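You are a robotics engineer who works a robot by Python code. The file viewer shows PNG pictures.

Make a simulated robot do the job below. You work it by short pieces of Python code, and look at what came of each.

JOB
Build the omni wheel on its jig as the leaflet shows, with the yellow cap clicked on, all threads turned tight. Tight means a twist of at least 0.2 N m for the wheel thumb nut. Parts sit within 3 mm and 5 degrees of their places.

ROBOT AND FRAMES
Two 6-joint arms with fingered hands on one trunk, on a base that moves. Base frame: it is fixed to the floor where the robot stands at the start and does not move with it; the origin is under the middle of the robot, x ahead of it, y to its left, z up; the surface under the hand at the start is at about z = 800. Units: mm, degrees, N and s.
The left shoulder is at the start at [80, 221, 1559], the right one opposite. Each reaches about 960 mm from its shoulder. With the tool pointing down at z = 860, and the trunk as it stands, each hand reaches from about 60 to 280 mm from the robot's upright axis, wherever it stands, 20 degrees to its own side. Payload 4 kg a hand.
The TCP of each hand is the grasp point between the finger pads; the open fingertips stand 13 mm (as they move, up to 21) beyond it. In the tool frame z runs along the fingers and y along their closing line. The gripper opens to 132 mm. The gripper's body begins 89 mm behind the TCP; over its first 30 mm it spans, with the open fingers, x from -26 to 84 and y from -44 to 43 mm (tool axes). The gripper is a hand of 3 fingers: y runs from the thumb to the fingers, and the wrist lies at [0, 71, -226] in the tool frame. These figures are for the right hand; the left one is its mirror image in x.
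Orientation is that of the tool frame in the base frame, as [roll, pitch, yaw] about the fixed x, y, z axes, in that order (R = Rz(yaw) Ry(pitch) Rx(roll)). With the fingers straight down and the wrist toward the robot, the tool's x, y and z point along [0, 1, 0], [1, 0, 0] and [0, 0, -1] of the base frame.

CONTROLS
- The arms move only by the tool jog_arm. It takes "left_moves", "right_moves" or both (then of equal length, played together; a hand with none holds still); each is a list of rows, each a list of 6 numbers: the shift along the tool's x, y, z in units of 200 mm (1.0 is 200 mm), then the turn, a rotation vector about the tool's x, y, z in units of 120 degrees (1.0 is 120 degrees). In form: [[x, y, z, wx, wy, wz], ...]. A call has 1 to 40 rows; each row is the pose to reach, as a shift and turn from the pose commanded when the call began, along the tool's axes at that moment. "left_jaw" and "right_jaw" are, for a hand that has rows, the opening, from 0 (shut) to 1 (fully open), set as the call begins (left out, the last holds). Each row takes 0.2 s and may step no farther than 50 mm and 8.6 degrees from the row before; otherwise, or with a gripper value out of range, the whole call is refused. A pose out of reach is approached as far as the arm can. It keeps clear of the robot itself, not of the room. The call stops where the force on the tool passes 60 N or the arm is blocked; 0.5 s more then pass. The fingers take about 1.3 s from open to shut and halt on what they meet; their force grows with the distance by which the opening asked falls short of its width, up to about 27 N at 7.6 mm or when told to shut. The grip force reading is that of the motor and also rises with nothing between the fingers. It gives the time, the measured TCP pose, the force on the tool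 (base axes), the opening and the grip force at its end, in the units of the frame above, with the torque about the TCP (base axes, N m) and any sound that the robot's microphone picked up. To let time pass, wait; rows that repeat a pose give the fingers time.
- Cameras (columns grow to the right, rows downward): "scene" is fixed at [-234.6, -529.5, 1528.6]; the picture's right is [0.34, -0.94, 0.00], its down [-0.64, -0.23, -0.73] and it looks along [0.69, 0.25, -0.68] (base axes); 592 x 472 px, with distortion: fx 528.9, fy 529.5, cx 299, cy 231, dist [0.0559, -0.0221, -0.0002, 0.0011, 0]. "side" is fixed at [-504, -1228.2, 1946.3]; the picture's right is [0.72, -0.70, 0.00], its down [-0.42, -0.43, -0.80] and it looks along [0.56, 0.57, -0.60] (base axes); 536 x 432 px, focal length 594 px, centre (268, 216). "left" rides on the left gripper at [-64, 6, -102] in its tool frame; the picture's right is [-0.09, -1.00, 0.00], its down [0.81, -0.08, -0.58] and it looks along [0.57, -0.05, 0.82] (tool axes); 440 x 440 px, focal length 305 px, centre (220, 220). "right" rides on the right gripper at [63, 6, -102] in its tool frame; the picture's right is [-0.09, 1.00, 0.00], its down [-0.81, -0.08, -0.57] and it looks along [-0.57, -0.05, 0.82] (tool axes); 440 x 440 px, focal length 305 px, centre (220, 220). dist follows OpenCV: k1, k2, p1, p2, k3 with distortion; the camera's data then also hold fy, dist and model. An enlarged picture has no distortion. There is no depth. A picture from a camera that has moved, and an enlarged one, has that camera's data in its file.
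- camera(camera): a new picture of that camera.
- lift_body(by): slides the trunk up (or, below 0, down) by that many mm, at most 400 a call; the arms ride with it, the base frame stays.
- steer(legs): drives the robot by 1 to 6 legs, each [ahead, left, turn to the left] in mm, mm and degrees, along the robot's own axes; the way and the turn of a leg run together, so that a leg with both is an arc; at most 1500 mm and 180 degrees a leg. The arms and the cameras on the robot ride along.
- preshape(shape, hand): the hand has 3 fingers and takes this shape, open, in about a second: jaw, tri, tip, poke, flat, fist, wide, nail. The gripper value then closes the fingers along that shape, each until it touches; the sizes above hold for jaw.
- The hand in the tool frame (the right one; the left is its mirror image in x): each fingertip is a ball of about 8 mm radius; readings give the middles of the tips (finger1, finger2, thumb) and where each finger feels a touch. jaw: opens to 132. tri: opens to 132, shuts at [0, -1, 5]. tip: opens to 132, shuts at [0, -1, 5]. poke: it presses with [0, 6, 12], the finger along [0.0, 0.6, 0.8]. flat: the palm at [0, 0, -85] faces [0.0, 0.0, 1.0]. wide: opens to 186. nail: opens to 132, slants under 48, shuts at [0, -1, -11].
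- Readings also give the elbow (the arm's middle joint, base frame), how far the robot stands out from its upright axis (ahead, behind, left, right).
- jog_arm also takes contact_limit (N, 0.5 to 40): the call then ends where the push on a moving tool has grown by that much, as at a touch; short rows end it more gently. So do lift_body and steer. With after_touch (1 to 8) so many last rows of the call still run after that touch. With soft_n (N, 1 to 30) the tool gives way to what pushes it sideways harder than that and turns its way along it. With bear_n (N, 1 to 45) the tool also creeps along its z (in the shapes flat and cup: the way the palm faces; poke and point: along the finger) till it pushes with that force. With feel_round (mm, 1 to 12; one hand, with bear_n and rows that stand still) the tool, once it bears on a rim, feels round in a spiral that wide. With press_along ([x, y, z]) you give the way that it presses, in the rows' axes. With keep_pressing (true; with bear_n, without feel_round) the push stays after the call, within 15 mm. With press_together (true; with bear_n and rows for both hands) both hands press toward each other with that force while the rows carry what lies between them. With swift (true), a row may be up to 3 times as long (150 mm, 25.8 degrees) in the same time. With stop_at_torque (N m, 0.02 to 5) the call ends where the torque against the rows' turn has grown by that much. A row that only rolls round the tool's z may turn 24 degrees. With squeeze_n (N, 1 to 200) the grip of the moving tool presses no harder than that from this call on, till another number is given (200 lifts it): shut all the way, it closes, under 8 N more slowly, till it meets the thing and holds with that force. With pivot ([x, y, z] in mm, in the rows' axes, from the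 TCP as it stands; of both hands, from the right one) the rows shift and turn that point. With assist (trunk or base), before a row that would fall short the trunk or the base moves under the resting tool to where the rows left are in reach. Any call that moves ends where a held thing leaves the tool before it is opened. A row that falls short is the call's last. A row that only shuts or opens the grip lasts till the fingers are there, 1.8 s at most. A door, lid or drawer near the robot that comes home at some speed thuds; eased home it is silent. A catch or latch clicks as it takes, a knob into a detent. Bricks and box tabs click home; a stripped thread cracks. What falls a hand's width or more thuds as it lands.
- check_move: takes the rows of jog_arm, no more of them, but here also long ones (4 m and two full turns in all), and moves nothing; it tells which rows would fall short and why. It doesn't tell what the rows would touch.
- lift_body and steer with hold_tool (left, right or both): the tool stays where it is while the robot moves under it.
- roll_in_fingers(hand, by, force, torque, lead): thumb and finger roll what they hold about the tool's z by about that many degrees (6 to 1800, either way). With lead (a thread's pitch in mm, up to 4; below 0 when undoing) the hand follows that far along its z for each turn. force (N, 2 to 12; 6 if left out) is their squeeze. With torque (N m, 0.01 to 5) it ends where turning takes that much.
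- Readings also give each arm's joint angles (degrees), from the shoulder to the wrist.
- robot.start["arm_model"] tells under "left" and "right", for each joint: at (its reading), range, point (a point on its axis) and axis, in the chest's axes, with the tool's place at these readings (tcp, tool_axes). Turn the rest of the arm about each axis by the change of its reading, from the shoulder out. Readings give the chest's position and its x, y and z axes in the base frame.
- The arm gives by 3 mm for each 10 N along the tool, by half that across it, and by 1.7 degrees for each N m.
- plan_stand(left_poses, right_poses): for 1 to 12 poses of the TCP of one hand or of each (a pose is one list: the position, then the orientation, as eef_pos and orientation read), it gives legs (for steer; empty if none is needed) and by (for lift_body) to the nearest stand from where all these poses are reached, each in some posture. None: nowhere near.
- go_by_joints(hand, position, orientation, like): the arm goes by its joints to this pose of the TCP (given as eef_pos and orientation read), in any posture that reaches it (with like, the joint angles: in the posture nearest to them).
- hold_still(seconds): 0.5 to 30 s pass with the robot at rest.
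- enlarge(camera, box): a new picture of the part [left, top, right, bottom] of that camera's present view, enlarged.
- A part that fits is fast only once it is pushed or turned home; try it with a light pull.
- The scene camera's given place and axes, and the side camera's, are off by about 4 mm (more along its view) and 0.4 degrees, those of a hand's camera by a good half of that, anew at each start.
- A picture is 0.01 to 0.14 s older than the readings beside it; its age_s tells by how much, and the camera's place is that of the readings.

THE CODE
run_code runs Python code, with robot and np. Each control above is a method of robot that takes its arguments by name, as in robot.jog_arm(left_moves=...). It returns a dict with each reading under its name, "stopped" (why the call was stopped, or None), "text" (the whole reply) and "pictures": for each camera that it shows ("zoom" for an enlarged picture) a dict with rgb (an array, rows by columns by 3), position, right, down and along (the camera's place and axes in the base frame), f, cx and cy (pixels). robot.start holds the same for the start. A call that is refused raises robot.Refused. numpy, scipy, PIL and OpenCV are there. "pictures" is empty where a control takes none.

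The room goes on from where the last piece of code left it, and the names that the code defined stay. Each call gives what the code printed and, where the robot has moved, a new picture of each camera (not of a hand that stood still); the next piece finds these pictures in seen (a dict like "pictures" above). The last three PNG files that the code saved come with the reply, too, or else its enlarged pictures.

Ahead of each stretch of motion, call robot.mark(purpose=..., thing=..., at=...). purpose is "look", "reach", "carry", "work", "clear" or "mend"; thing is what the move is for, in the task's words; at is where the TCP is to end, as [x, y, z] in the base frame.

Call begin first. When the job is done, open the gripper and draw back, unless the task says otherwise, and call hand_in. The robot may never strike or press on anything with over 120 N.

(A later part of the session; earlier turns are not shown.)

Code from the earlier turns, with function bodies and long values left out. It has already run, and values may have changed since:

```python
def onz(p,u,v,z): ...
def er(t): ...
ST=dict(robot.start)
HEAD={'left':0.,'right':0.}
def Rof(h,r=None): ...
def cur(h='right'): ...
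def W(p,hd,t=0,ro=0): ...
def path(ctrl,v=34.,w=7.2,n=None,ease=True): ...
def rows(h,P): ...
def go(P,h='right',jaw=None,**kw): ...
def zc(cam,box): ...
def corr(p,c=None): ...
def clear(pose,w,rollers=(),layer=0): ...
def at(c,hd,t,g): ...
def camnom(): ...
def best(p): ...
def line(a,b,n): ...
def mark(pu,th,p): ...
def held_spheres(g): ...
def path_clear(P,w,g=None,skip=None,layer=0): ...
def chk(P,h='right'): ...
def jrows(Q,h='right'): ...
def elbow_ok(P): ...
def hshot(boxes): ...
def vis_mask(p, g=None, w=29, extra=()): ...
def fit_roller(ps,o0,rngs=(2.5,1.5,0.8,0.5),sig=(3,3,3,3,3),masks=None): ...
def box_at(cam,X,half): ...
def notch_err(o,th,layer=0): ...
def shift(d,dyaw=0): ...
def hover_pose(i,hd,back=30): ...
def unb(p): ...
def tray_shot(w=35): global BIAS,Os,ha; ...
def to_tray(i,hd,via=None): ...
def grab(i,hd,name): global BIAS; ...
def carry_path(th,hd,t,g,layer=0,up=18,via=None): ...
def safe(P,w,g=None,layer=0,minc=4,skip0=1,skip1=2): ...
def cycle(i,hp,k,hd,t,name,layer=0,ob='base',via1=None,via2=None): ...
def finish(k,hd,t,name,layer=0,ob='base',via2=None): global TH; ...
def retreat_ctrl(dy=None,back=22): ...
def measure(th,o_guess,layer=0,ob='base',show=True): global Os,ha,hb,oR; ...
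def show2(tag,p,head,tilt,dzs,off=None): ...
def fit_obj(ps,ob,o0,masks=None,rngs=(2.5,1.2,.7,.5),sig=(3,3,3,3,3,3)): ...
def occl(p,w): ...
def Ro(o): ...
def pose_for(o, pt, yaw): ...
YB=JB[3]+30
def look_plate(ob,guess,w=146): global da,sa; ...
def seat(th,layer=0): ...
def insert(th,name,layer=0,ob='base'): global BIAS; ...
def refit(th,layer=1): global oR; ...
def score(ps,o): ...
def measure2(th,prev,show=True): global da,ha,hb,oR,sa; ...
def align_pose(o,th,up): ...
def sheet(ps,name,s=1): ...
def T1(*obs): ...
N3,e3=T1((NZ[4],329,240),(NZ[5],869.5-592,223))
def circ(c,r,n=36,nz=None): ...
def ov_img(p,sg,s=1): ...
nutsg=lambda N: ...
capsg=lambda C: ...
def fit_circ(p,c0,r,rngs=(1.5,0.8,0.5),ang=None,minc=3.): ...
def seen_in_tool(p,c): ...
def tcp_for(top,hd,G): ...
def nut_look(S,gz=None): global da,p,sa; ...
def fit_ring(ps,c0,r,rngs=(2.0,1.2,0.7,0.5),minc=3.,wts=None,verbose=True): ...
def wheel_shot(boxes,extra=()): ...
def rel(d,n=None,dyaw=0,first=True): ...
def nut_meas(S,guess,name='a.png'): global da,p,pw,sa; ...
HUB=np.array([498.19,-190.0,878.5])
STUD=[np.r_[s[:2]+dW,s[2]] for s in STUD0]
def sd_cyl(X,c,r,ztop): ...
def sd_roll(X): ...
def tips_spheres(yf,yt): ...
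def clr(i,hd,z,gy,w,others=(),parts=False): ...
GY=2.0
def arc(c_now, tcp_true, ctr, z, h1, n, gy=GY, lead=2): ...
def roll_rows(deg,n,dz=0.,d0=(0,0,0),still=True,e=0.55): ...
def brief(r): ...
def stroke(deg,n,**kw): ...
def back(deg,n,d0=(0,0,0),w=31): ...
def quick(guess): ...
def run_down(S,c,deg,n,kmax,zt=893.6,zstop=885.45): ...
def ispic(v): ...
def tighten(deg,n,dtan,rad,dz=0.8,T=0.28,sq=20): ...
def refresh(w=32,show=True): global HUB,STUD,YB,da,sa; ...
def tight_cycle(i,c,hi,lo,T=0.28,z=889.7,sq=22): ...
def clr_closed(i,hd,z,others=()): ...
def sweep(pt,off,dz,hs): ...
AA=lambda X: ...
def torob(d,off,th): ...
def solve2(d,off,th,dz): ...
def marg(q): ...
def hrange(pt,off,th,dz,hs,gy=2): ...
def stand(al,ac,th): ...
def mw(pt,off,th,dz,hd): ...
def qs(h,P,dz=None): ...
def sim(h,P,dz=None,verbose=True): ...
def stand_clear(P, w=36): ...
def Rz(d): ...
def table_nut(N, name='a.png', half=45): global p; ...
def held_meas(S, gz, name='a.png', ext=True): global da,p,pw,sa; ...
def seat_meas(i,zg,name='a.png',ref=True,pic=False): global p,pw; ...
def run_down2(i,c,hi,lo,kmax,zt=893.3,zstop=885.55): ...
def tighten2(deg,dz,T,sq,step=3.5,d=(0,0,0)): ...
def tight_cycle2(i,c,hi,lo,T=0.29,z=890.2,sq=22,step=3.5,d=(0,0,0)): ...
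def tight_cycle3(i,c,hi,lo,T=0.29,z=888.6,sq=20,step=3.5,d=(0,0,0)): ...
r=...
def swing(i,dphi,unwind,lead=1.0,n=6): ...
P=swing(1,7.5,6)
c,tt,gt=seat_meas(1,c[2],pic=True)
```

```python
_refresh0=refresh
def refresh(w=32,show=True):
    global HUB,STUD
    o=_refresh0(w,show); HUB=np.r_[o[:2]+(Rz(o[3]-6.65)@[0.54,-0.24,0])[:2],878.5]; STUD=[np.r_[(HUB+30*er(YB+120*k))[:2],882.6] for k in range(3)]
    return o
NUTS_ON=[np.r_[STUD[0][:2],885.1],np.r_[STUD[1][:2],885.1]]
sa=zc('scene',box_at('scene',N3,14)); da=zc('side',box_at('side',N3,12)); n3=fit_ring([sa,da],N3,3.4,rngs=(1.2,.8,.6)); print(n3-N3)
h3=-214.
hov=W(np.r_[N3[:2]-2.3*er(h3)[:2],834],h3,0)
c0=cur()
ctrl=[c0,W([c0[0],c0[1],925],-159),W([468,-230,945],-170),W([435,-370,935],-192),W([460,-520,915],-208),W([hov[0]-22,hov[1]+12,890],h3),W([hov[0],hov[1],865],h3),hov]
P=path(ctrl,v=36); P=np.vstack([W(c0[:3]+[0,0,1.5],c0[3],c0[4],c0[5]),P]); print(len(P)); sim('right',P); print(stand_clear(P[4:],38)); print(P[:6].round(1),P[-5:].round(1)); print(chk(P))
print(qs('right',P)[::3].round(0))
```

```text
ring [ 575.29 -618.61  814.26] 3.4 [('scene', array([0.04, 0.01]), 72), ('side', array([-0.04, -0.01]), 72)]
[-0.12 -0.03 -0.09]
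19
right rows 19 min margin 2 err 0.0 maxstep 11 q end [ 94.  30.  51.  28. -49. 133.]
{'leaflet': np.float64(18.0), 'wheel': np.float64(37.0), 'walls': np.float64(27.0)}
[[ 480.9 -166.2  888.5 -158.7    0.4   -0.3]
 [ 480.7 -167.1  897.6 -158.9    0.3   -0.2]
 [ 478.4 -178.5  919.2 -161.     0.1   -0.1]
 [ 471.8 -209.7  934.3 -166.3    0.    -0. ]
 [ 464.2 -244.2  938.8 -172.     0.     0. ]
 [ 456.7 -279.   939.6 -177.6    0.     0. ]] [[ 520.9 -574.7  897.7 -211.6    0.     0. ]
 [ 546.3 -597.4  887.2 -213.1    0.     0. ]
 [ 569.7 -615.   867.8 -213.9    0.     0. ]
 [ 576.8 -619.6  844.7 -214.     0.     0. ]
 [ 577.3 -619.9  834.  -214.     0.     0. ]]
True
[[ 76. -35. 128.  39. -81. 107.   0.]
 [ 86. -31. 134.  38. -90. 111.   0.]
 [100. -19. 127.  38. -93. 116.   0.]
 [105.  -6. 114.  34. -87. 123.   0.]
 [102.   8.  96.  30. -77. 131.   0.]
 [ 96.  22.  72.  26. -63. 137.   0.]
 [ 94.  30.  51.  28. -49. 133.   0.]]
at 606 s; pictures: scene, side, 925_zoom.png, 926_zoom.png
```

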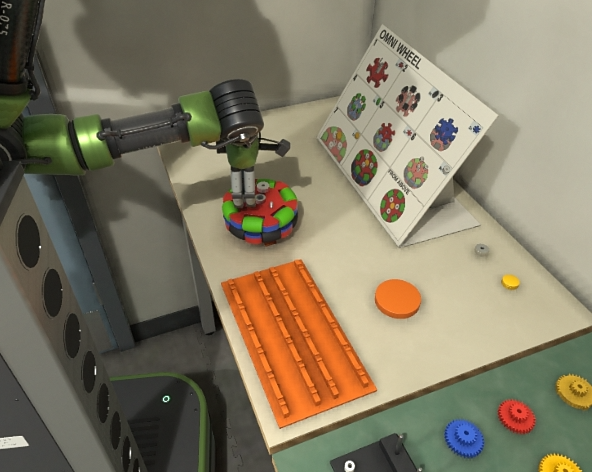

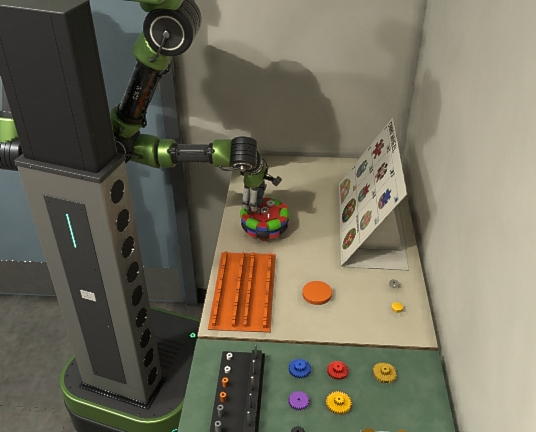

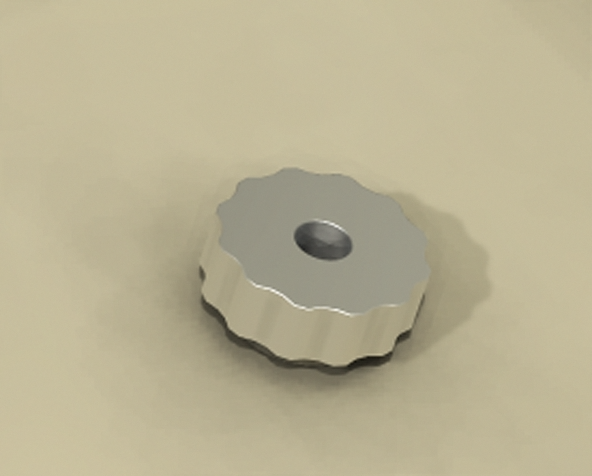

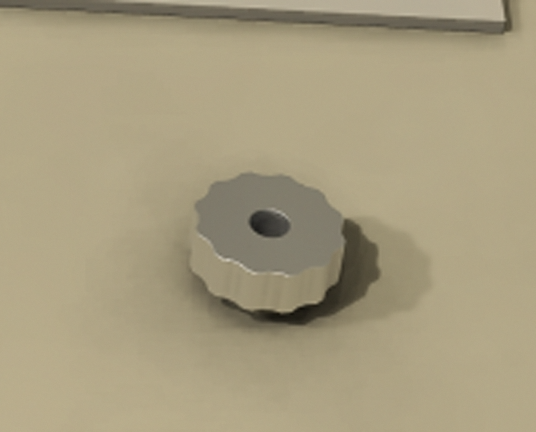

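```python
r_=robot.enlarge(camera='scene',box=[370,130,560,300]); zq=dict(r_['pictures']['zoom'],cam='scene')
print([AA(onz(corr(zq),u/2,v/2,800)) for u,v in [(600,335),(900,630),(1180,915)]],[AA(onz(corr(zq),u/2,v/2,802)) for u,v in [(686,532),(232,657)]])
ctrl=[c0,W([c0[0],c0[1],925],-159),W([470,-230,945],-172),W([440,-370,935],-196),W([455,-520,915],-210),W([hov[0]-28,hov[1]+8,890],h3),W([hov[0]-3,hov[1]-2,865],h3),hov]
P=path(ctrl,v=34); P=np.vstack([W(c0[:3]+[0,0,1.5],c0[3],c0[4],c0[5]),P]); mm,em=sim('right',P); sc_=stand_clear(P[4:],36); print(sc_)
if chk(P) and sc_['leaflet']>15:
    mark('reach','third thumb nut',N3+[0,0,2.5])
    go(P,jaw=34/132)
    N3=np.array([575.35,-618.6,814.15]); gt=table_nut(N3)
```

```text
[array([192., 937.]), array([ 10., 936.]), array([-132.,  932.])] [array([ 80., 895.]), array([ 85., 706.])]
right rows 20 min margin 3 err 0.0 maxstep 10 q end [ 94.  30.  51.  28. -49. 133.]
{'leaflet': np.float64(19.0), 'wheel': np.float64(36.0), 'walls': np.float64(27.0)}
t 610.8 stop None | pose [ 574.4 -621.7  833.4 -213.9   -0.2    0.1] F [0.7, -1.3, -1.1] T [0.03, 0.0, 0.0] w 35.0 g 0.1 tips [[11.1, 24.9, 5.0], [-11.1, 24.6, 5.4], [0.1, -25.2, 4.4]]
nut in tool [-3.11  1.9  20.13] r 3.481 72 0.031 true tcp [ 575.27 -622.25  834.28]
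at 611 s; pictures: scene, right, side, a.png
```

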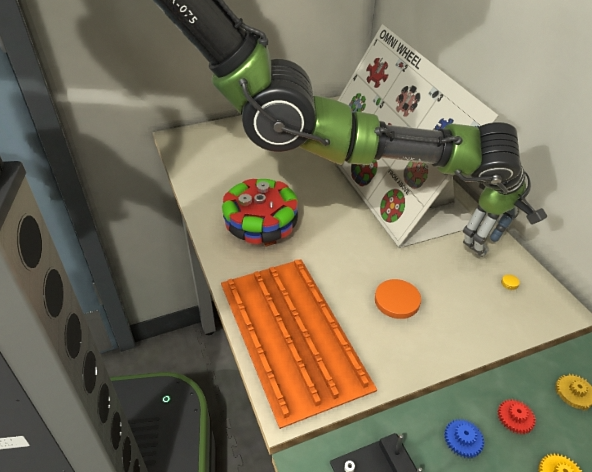

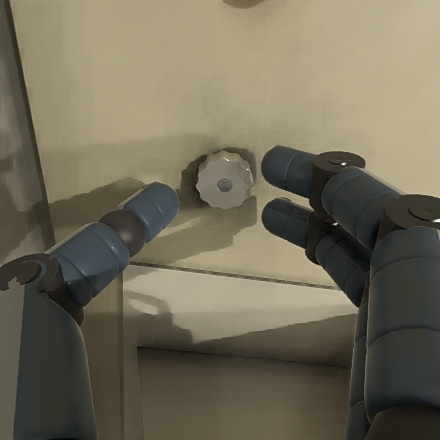

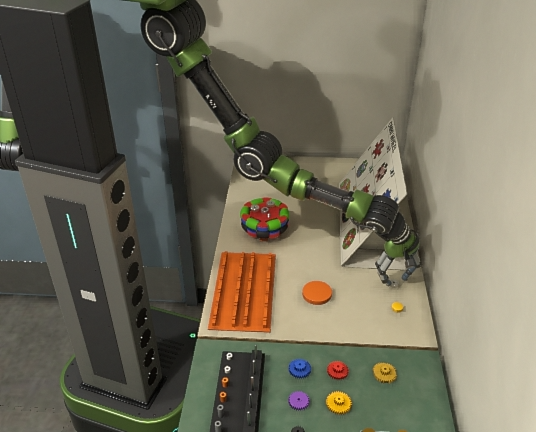

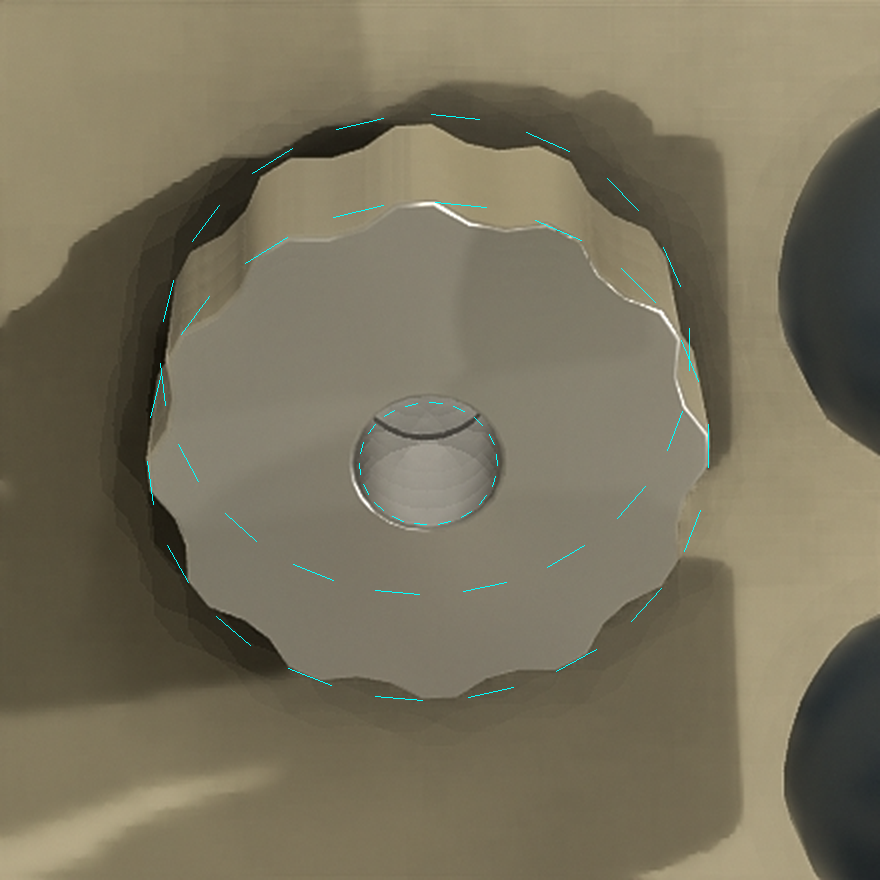

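```python
d=Rof('right')@(np.array([-3.0,1.9,19.8])-np.array([0,2.3,2.6])); print(d)
go(rel(d,n=6),contact_limit=3)
gt=table_nut(N3)
if abs(gt[0])<2 and abs(gt[1]-2.3)<2 and 0.5<gt[2]<4.0:
    r=brief(robot.jog_arm(right_moves=[[0,0,0,0,0,0]],right_jaw=0.0,squeeze_n=7)); print(r['right_fingertips'],r.get('right_touch'))
    gt=table_nut(N3)
o2=refresh(20)
sa=zc('scene',box_at('scene',HUB,24)); da=zc('side',box_at('side',HUB,18))
hb_=fit_ring([sa,da],HUB,10.85,rngs=(1.5,1,.6,.5)); print('hub',hb_-HUB)
for j in (0,1): print('nut',j,fit_ring([sa,da],np.r_[STUD[j][:2],885.1],3.4)-STUD[j])
sheet([ov_img(q,circ(hb_,11)+circ(STUD[2],3)) for q in (sa,da)],'c.png')
```

```text
[  1.94   2.28 -17.21]
t 612.4 stop None | pose [ 578.5 -618.5  819.6 -213.9   -0.2    0.1] F [-0.3, 0.4, 0.3] T [0.03, -0.01, 0.0] w 35.0 g 0.0 tips [[11.1, 24.9, 5.0], [-11.1, 24.6, 5.4], [0.1, -25.2, 4.4]]
nut in tool [0.88 3.   4.15] r 3.448 72 0.024 true tcp [ 578.35 -619.54  818.29]
plate [ 497.34 -189.65  871.26   10.56    0.07   -0.02] [276, 272] turned -1.1
ring [ 497.99 -189.69  878.52] 10.92 [('scene', array([0.01, 0.  ]), 72), ('side', array([-0.01, -0.01]), 72)]
hub [0.09 0.16 0.02]
ring [ 527.55 -184.24  885.13] 3.39 [('scene', array([0.01, 0.  ]), 72), ('side', array([-0.01, -0.01]), 72)]
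nut 0 [0.17 0.11 2.53]
ring [ 478.57 -166.83  885.25] 3.38 [('scene', array([0.01, 0.01]), 72), ('side', array([-0.01, -0.01]), 72)]
nut 1 [0.19 0.23 2.65]
at 612 s; pictures: scene, right, side, a.png, b.png, c.png
```

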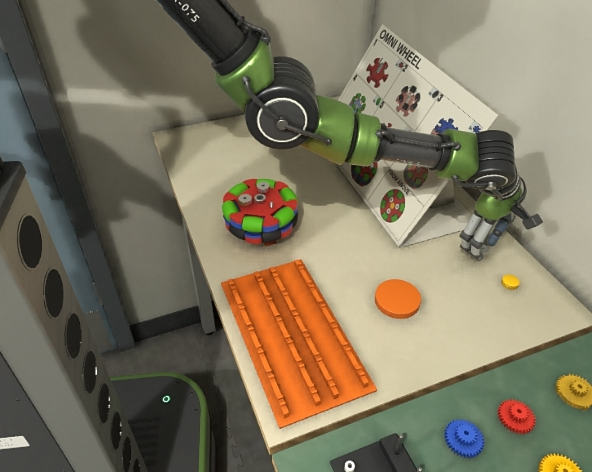

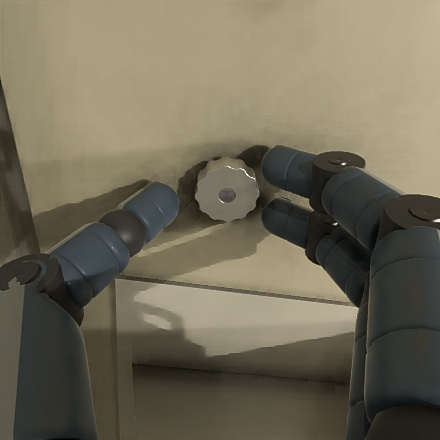

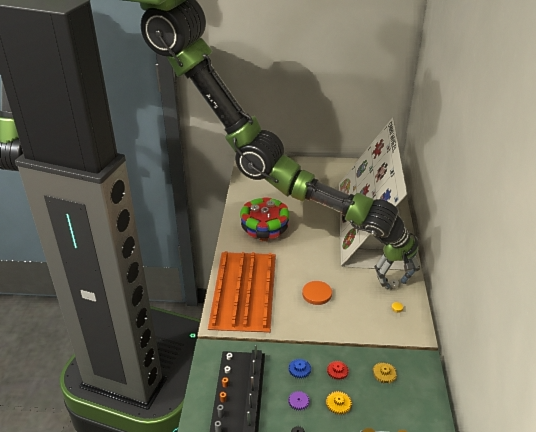

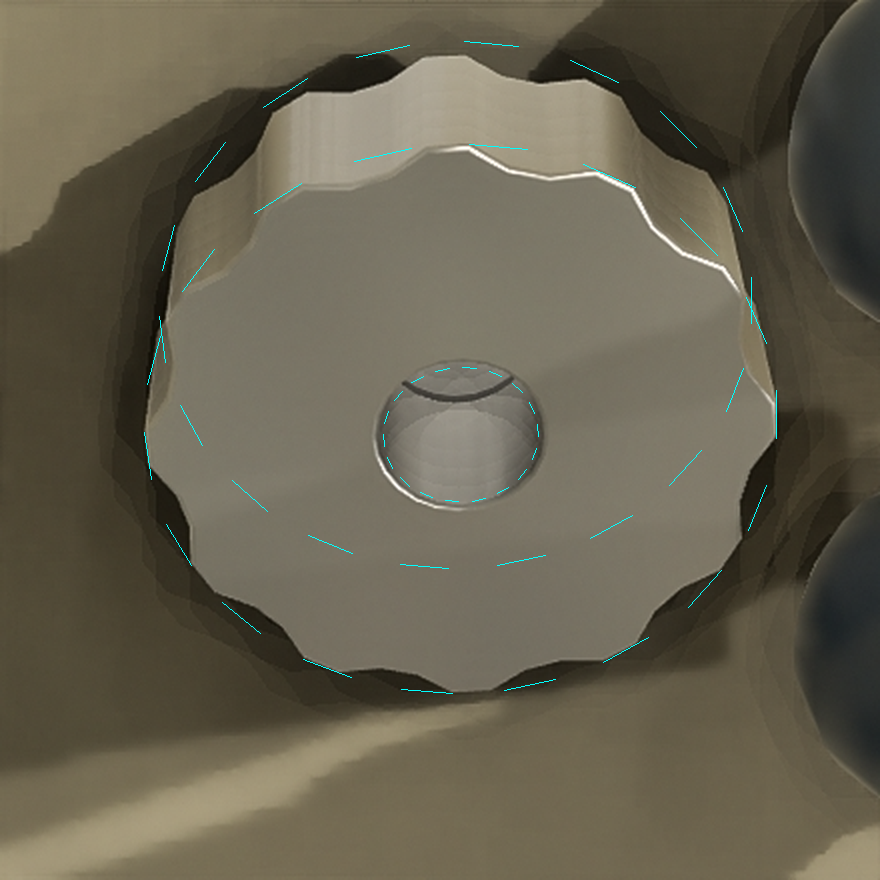

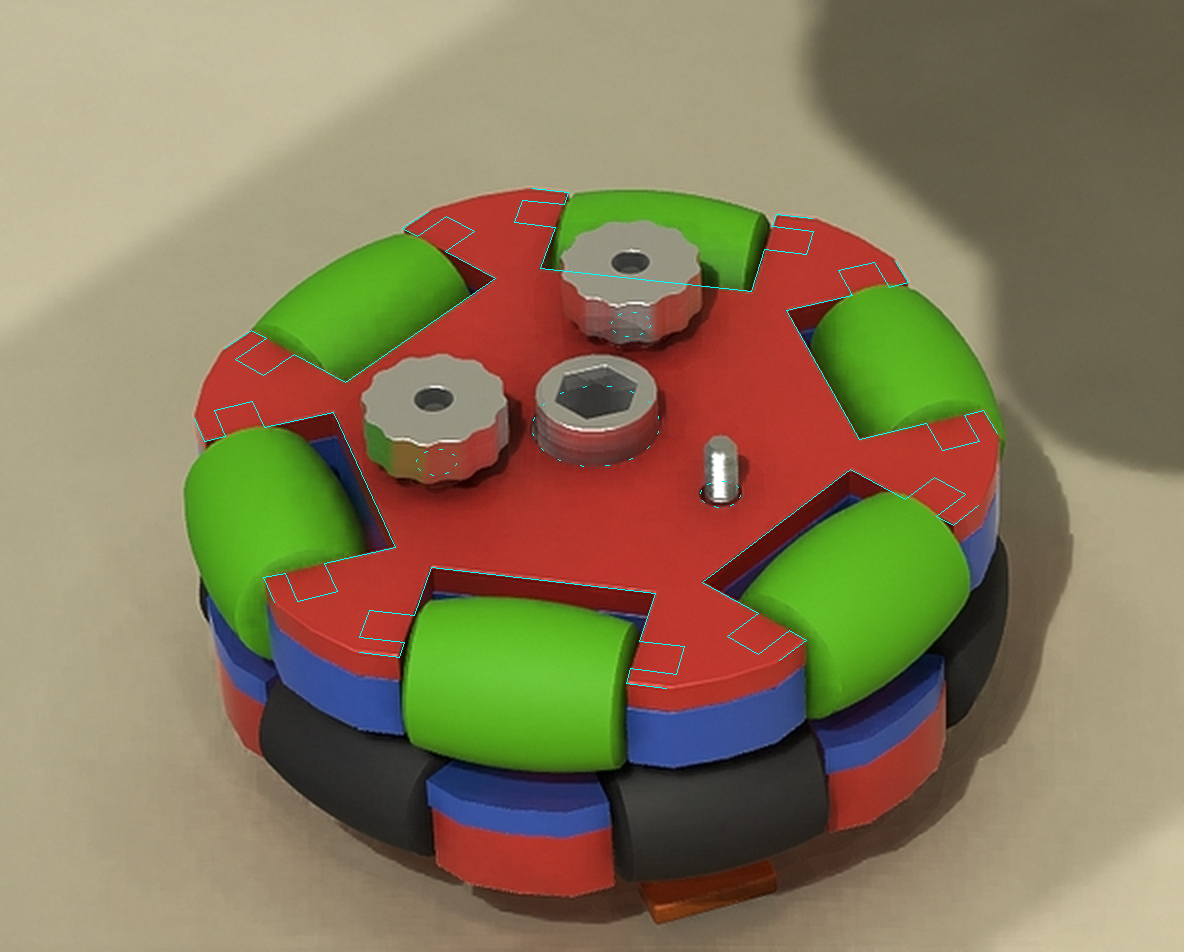

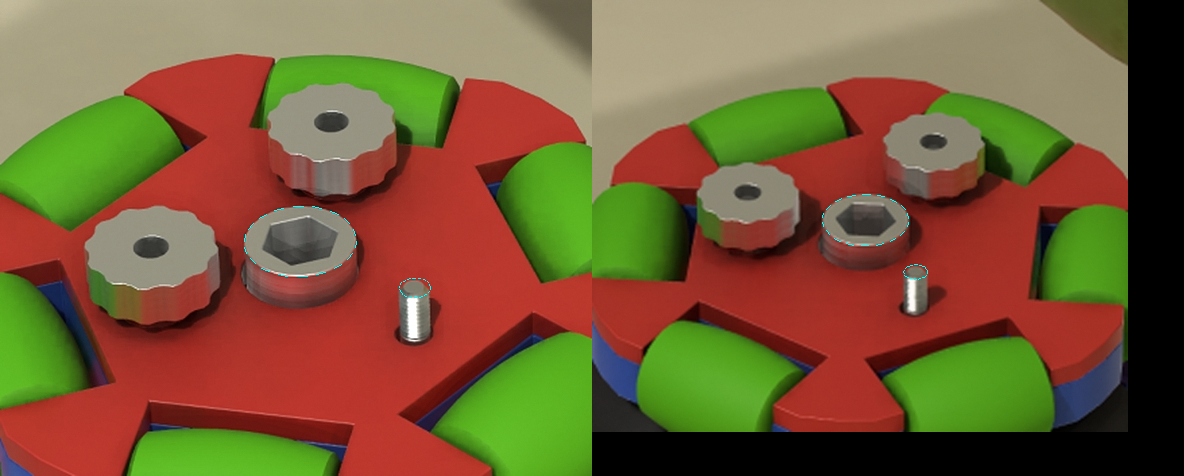

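```python
r=brief(robot.jog_arm(right_moves=[[0.5/200,0.4/200,2.1/200,0,0,0]]*2+[[0.5/200,0.4/200,2.1/200,0,0,0]],right_jaw=0.0,squeeze_n=7)); print(r['right_fingertips'],r.get('right_touch'))
gt=table_nut(N3)
for z in (893,892,891,890,888.7): print(z,' '.join('%d:%.1f'%(hd,clr(2,hd,z,2,31,others=(0,1))) for hd in range(-134,-225,-6)))
```

```text
t 613.6 |  [ 578.2 -620.   816.3 -213.9   -0.2    0.1] F [1.0, 0.0, 0.3] T [-0.03, 0.02, 0.0] w 21.8 g 5.0 []
[[10.9, 17.8, 5.1], [-12.0, 17.3, 4.8], [-0.1, -19.2, 3.6]] [[7.3, 11.2, 4.7], [-7.2, 12.2, 5.0], [1.2, -11.3, 4.1]]
nut in tool [-0.38  0.83  2.64] r 3.465 72 0.013 true tcp [ 575.84 -619.38  816.79]
893 -134:0.5 -140:0.7 -146:2.3 -152:2.5 -158:2.9 -164:3.5 -170:4.2 -176:5.0 -182:6.1 -188:7.4 -194:7.5 -200:7.5 -206:6.2 -212:4.6 -218:3.2 -224:2.0
892 -134:-0.5 -140:-0.2 -146:1.3 -152:1.5 -158:1.9 -164:2.5 -170:3.2 -176:4.1 -182:5.2 -188:6.5 -194:6.5 -200:6.5 -206:5.5 -212:3.9 -218:2.5 -224:1.3
891 -134:-1.5 -140:-0.7 -146:0.3 -152:0.5 -158:0.9 -164:1.5 -170:2.3 -176:3.2 -182:4.3 -188:5.5 -194:5.5 -200:5.5 -206:5.0 -212:3.3 -218:1.7 -224:0.4
890 -134:-2.5 -140:-0.8 -146:-0.7 -152:-0.5 -158:-0.1 -164:0.5 -170:1.4 -176:2.3 -182:3.4 -188:4.5 -194:4.5 -200:4.5 -206:4.5 -212:2.6 -218:1.0 -224:-0.4
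888.7 -134:-3.1 -140:-2.1 -146:-2.0 -152:-1.8 -158:-1.4 -164:-0.7 -170:0.2 -176:1.1 -182:2.3 -188:3.2 -194:3.2 -200:3.2 -206:3.2 -212:2.0 -218:0.2 -224:-1.4
at 614 s; pictures: scene, right, side, a.png
```

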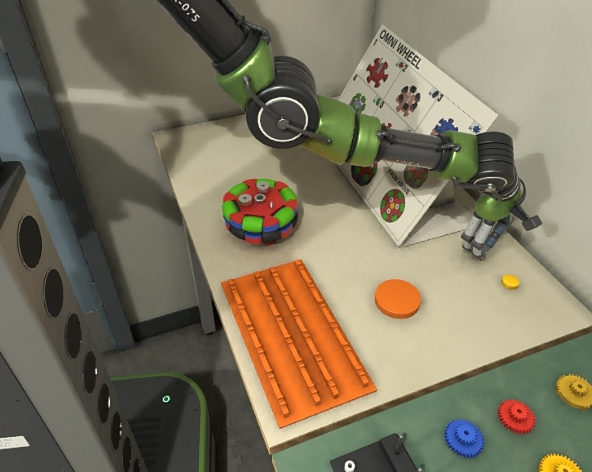

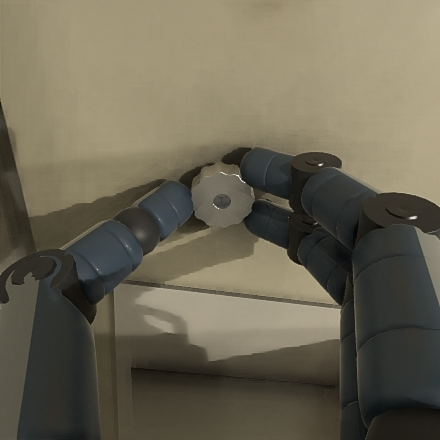

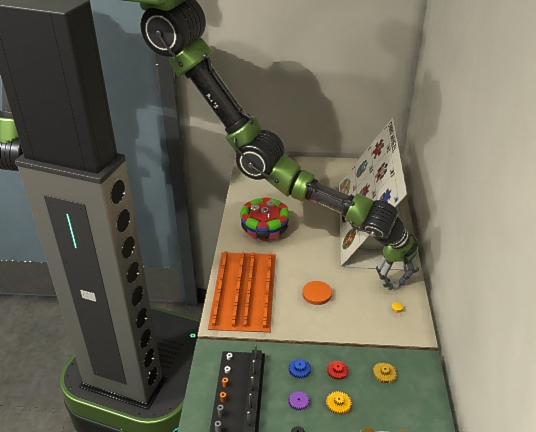

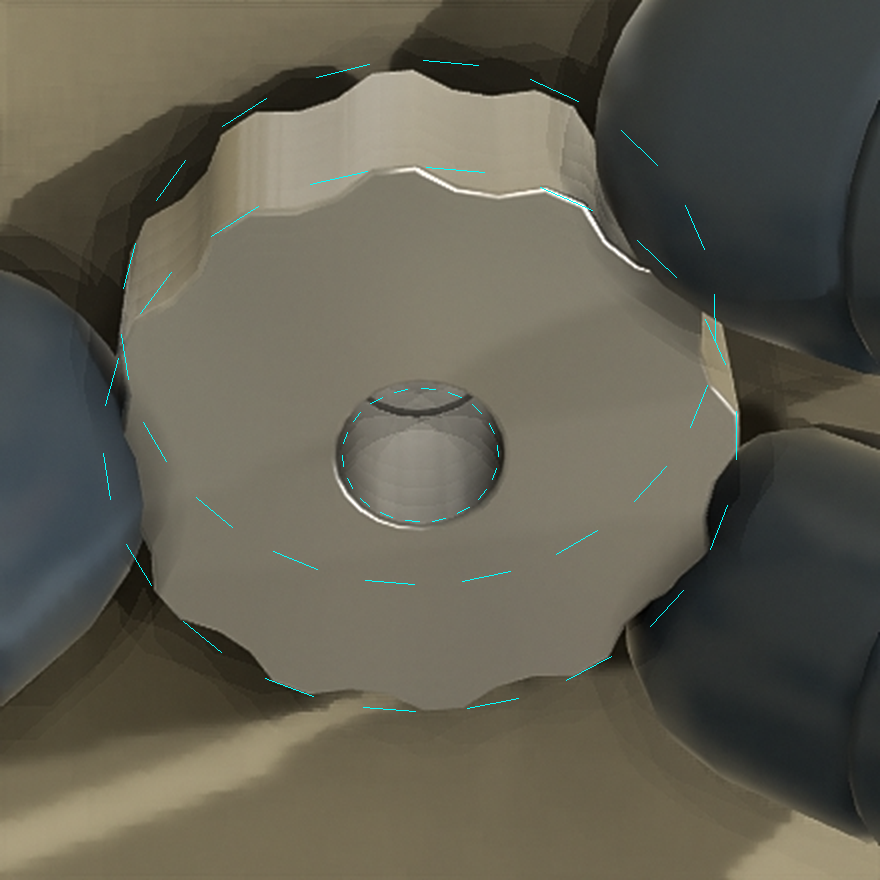

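```python
G=np.array([-0.3,1.3,2.6]); hC=-162.
S=STUD[2]+[0.15,0.15,0]
hov=W(tcp_for(S+[0,0,14+8],hC,G),hC,0); print(hov)
c0=cur()
ctrl=[c0,W([c0[0]-3,c0[1]-2,860],-214),W([c0[0]-30,c0[1]+8,895],-214),W([455,-520,920],-209),W([442,-370,940],-193),W([hov[0]-8,hov[1]-30,945],-168),W([hov[0],hov[1]-2,925],hC),hov]
P=path(ctrl,v=34); mm,em=sim('right',P); sc_=stand_clear(P[:-3],22); print(len(P),sc_)
for hd in (-211,-213,-215):
    Pt=np.vstack([P,path([hov,W(hov[:3]-[0,0,15],hC)]),path([W(hov[:3]-[0,0,15],hC),W(np.r_[S[:2],892]-2*er(hd),hd)])]); print(hd,robot.check_move(right_moves=rows('right',Pt))['text'][:90])
if chk(P) and sc_['leaflet']>15:
    mark('carry','third thumb nut onto its stud',hov-[0,0,15,0,0,0])
    go(P); c=held_meas(S,G[2])
```

```text
[ 489.39 -217.87  907.2  -162.      0.      0.  ]
right rows 18 min margin 3 err 0.0 maxstep 10 q end [ 83. -28. 128.  38. -88. 108.]
18 {'leaflet': np.float64(20.0), 'wheel': np.float64(46.0), 'walls': np.float64(30.0)}
-211 every row is in reach
right fingertips at the last pose, as now bent (base frame): [[468.0
-213 every row is in reach
right fingertips at the last pose, as now bent (base frame): [[468.0
-215 every row is in reach
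right fingertips at the last pose, as now bent (base frame): [[467.0
t 618.7 stop None | pose [ 488.  -217.3  907.3 -162.3   -0.     0.1] F [0.1, 0.7, -0.3] T [0.02, -0.02, 0.01] w 18.3 g 5.0 tips [[11.7, 16.5, 5.7], [-12.0, 17.3, 4.8], [-0.3, -18.6, 4.0]]
    ['right_touch: [[8.7, 11.4, 5.0], [-7.5, 10.8, 4.9], [1.0, -12.1, 3.2]]']
nut - stud [-0.47  0.17 21.35] bottom 889.9 in tool [-0.19  0.95  2.6 ] r 3.486 72 tcp [ 488.55 -217.71  906.55] shot [ 0.35 -0.88  0.67 -0.09 -0.02 -0.05]
at 619 s; pictures: scene, right, side, a.png
```

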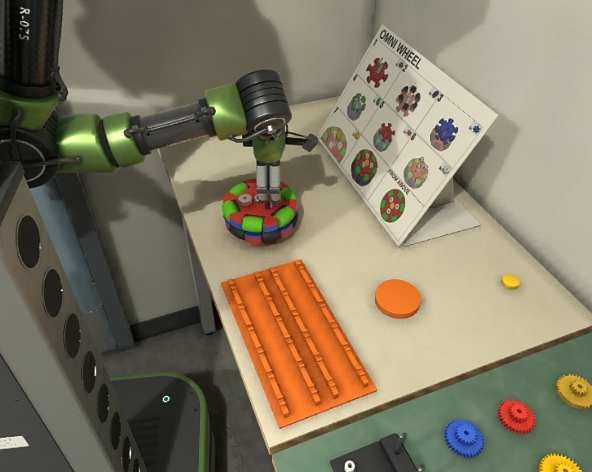

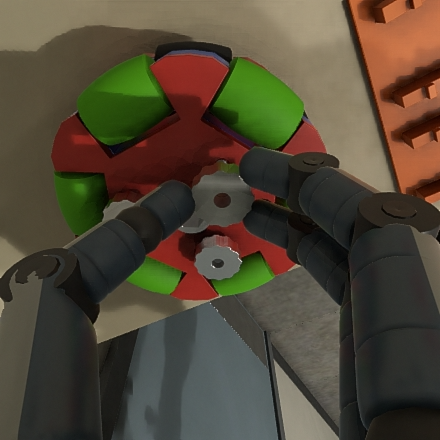

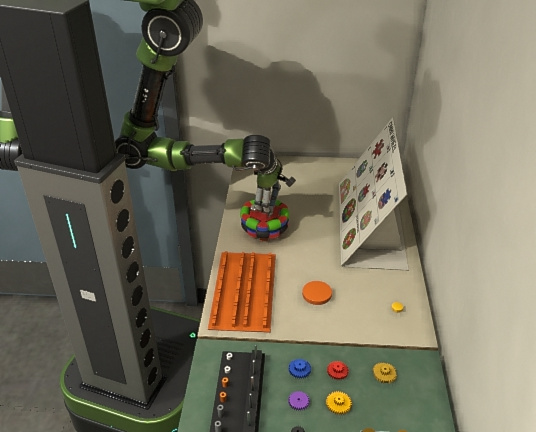

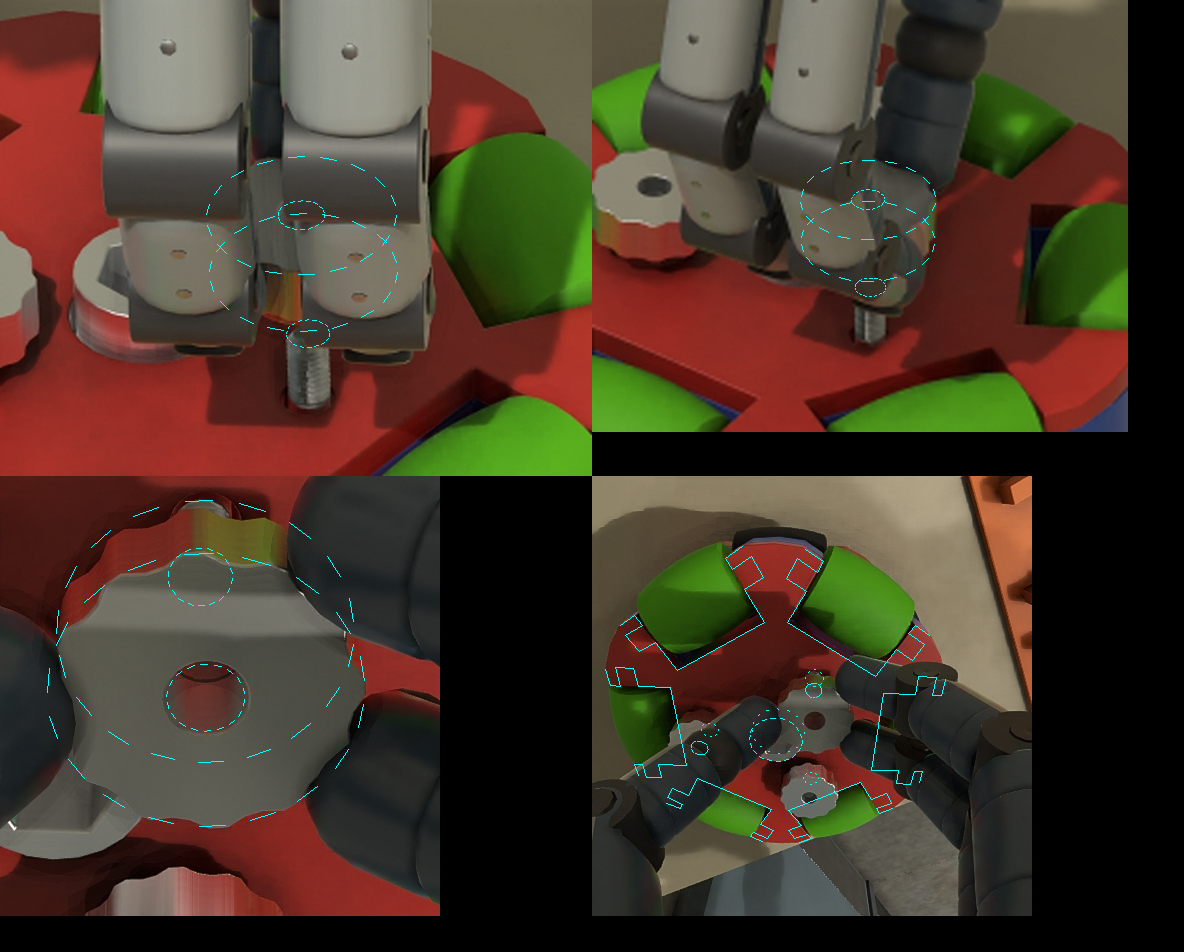

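```python
d=np.r_[(S-c)[:2],-(c[2]-14-885.0)]; go(rel(d,n=3),contact_limit=2)
c=held_meas(S,G[2])
e=(S-c)[:2]
if np.linalg.norm(e)<1.8:
    c0=cur(); a=c0.copy(); a[:2]+=0.8*e; a[2]-=min(1.0,max(0,c[2]-14-883.6)); b=a.copy(); b[2]-=12
    r=go(np.vstack([[a],line(a,b,14)]),contact_limit=2)
    c=held_meas(S,G[2])
```

```text
t 619.8 stop None | pose [ 487.8 -217.7  902.2 -162.1    0.1    0.1] F [-0.3, -0.4, 0.3] T [0.01, 0.0, -0.05] w 18.3 g 4.9 tips [[11.7, 16.5, 5.7], [-12.0, 17.3, 4.8], [-0.3, -18.6, 4.0]]
    ['right_touch: [[8.1, 11.0, 5.0], [-6.9, 11.8, 5.2], [0.7, -11.8, 4.2]]']
nut - stud [-0.88  0.19 16.15] bottom 884.7 in tool [-0.02  0.95  2.6 ] r 3.486 72 tcp [ 488.08 -217.52  901.35] shot [-0.16  0.56  0.35 -0.06  0.05 -0.13]
t 623.3 stop stopped in row 15 (right hand): the force on the tool changed by as much as was asked; the commanded pose now lies on the row's line, as far along as the tool got | pose [ 488.6 -218.1  890.2 -162.4    0.     0.2] F [-0.4, 0.0, 0.3] T [0.01, 0.03, 0.01] w 17.4 g 4.9 tips [[12.4, 15.2, 4.9], [-12.6, 15.4, 4.9], [-0.6, -16.9, 4.5]]
    ['right_touch: [[7.9, 10.6, 5.2], [-8.0, 10.8, 5.4], [1.4, -12.0, 4.2]]']
nut - stud [-0.29  0.56  5.57] bottom 874.2 in tool [-0.77  1.28  2.6 ] r 3.46 72 tcp [ 489.22 -217.77  890.78] shot [ 0.53 -1.06 -0.6  -0.05  0.05  0.06]
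at 623 s; pictures: scene, right, side, a.png
```

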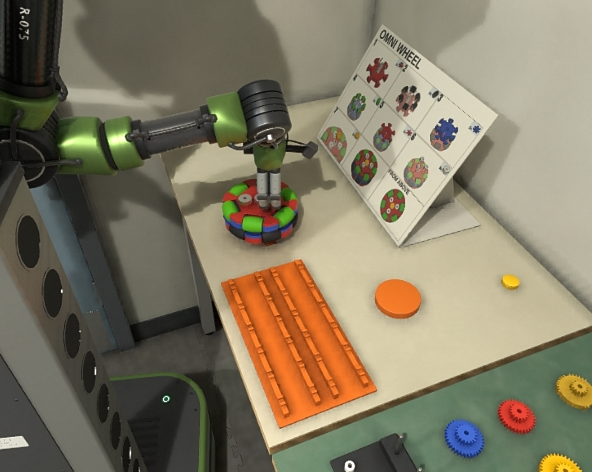

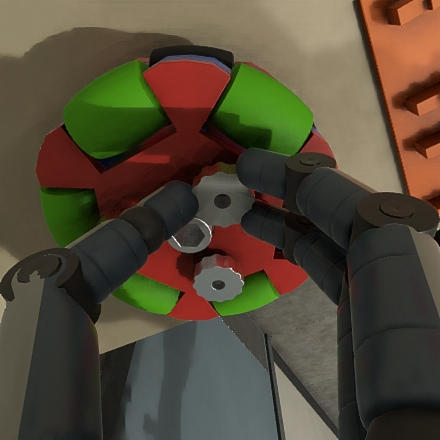

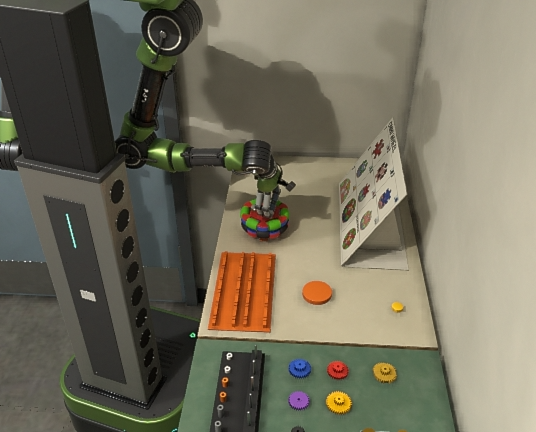

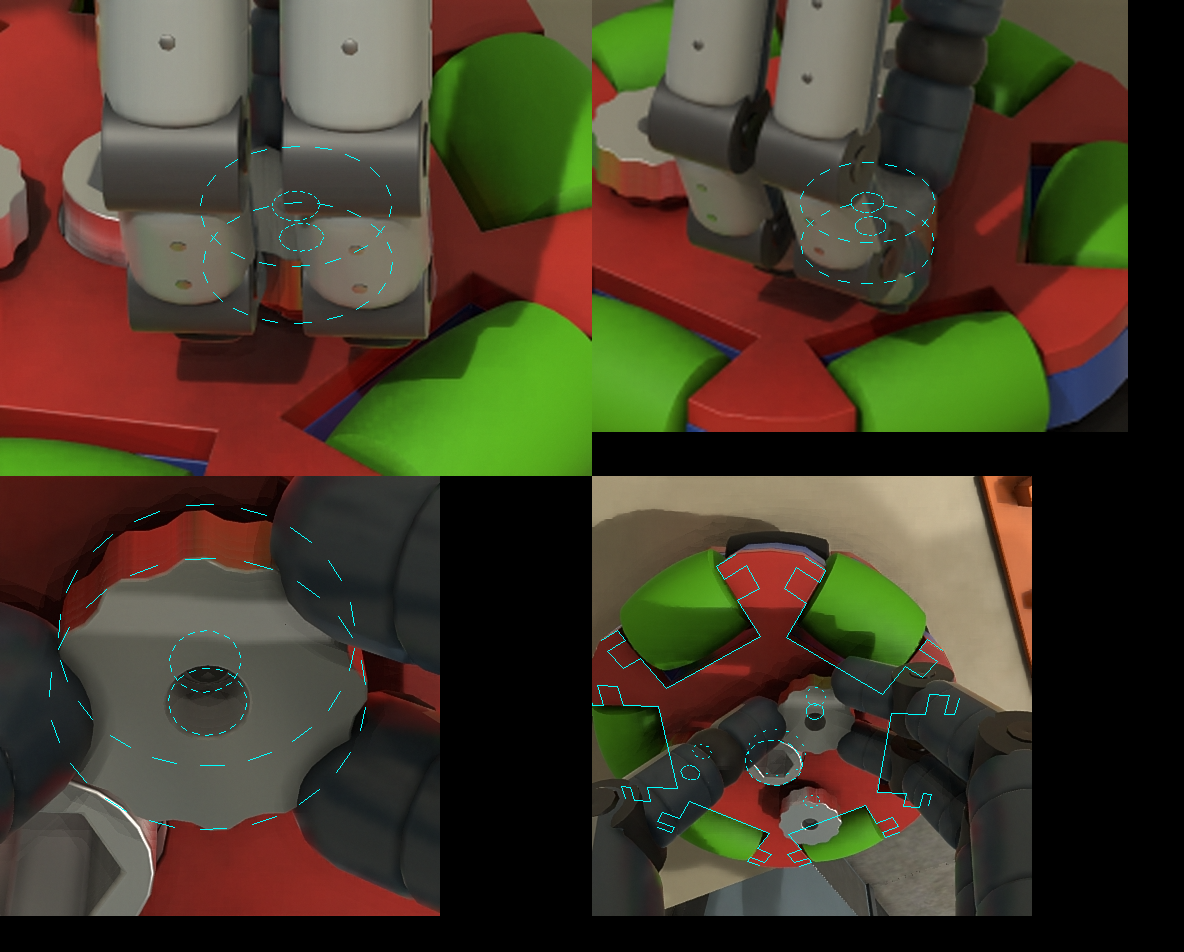

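```python
mark('work','screw the third thumb nut tight',W(np.r_[STUD[2][:2],889],-205))
R=roll_rows(50,5,dz=0.1,still=False)
r=brief(robot.jog_arm(right_moves=R,pivot=[0,1.3,0],stop_at_torque=0.12)); HEAD['right']-=50
c=np.r_[S[:2],889.1]
c,why=run_down2(2,c,-148,-214,6,zt=893.5); print(why)
c,tt,gt=seat_meas(2,c[2],pic=True)
```

```text
t 624.8 |  [ 488.9 -218.3  891.2 -211.8    0.2   -0.1] F [-0.5, 1.2, -0.4] T [0.0, 0.0, -0.01] w 16.6 g 6.9 []
   nut top 889.34 off [-0.1  0.1] in tool [0.1 1.6 2.2] tcp z 891.6 wheel -1.1 plate [ 497.32 -189.77  871.32] 72
t 627.8 |  [ 489.8 -217.1  892.9 -148.1   -0.1   -0.1] F [-0.1, -0.8, -0.7] T [0.01, -0.01, -0.01] w 31.1 g 0.0 []
   nut top 889.56 off [0.1 0. ] in tool [-0.4  2.2  3.1] tcp z 892.6 wheel -1.1 plate [ 497.32 -189.74  871.35] 72
t 630.9 |  [ 488.8 -217.6  892.1 -214.1    0.1    0.1] F [-1.2, -1.3, -0.5] T [-0.02, -0.02, 0.03] w 18.4 g 5.2 []
t 633.7 |  [ 490.9 -215.4  893.4 -148.    -0.2   -0. ] F [-0.4, 0.1, 0.2] T [0.01, 0.01, 0.03] w 31.3 g 0.1 []
   nut top 889.33 off [0. 0.] in tool [0.2 2.  3.6] tcp z 893.0 wheel -1.2 plate [ 497.3  -189.66  871.36] 72
t 636.8 |  [ 489.7 -218.2  893.1 -213.9    0.1    0.2] F [-1.1, 1.2, 0.3] T [0.0, -0.01, 0.0] w 18.5 g 8.2 []
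t 639.7 |  [ 487.9 -217.9  894.3 -148.1   -0.2    0.1] F [-0.5, 0.0, 1.2] T [-0.01, 0.03, 0.03] w 31.7 g 0.0 []
   nut top 889.25 off [0. 0.] in tool [-0.9  1.   4.1] tcp z 893.4 wheel -1.2 plate [ 497.3  -189.68  871.34] 72
t 642.4 |  [ 489.6 -219.2  892.9 -213.7   -0.     0.1] F [-3.4, -0.4, -0.8] T [0.0, 0.01, 0.04] w 18.3 g 8.3 []
t 645.4 |  [ 489.  -216.5  892.2 -148.3   -0.1   -0.1] F [1.1, 0.1, 0.1] T [0.04, -0.03, -0.02] w 32.4 g 0.0 []
   nut top 889.05 off [0. 0.] in tool [-0.3  1.9  4.3] tcp z 893.3 wheel -0.6 plate [ 497.87 -189.78  871.3 ] 72
t 648.0 |  [ 489.3 -217.9  893.5 -213.9    0.1    0.1] F [-0.3, -0.5, 1.2] T [-0.01, 0.02, -0.01] w 20.1 g 7.6 []
t 650.8 |  [ 488.9 -215.3  893.2 -148.3   -0.2    0.3] F [-0.7, 0.1, -0.9] T [-0.02, 0.03, 0.02] w 31.2 g 0.1 []
   nut top 888.86 off [0. 0.] in tool [0.5 2.2 4.6] tcp z 893.5 wheel -1.2 plate [ 497.52 -189.62  871.35] 72
t 653.9 |  [ 489.2 -218.2  893.9 -213.7    0.1    0.1] F [-0.2, -1.3, 0.4] T [0.01, -0.03, 0.02] w 18.2 g 7.7 []
t 656.9 |  [ 490.1 -216.6  894.3 -148.1   -0.1   -0. ] F [-0.9, -0.3, -0.6] T [-0.01, 0.02, 0.01] w 31.0 g 0.0 []
   nut top 888.68 off [0. 0.] in tool [0.1 2.1 4.4] tcp z 893.0 wheel -1.2 plate [ 497.49 -189.64  871.38] 72
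t 659.5 |  [ 488.6 -218.3  893.4 -214.1   -0.1    0.1] F [-1.5, 1.3, -0.1] T [0.04, 0.0, 0.03] w 18.7 g 8.5 []
more
   nut top 888.33 off [-0.1  0.1] in tool [0.2 1.2 5.3] tcp z 893.7 wheel -1.2 plate [ 497.51 -189.64  871.35] 72
at 660 s; pictures: scene, right, side, a.png
```

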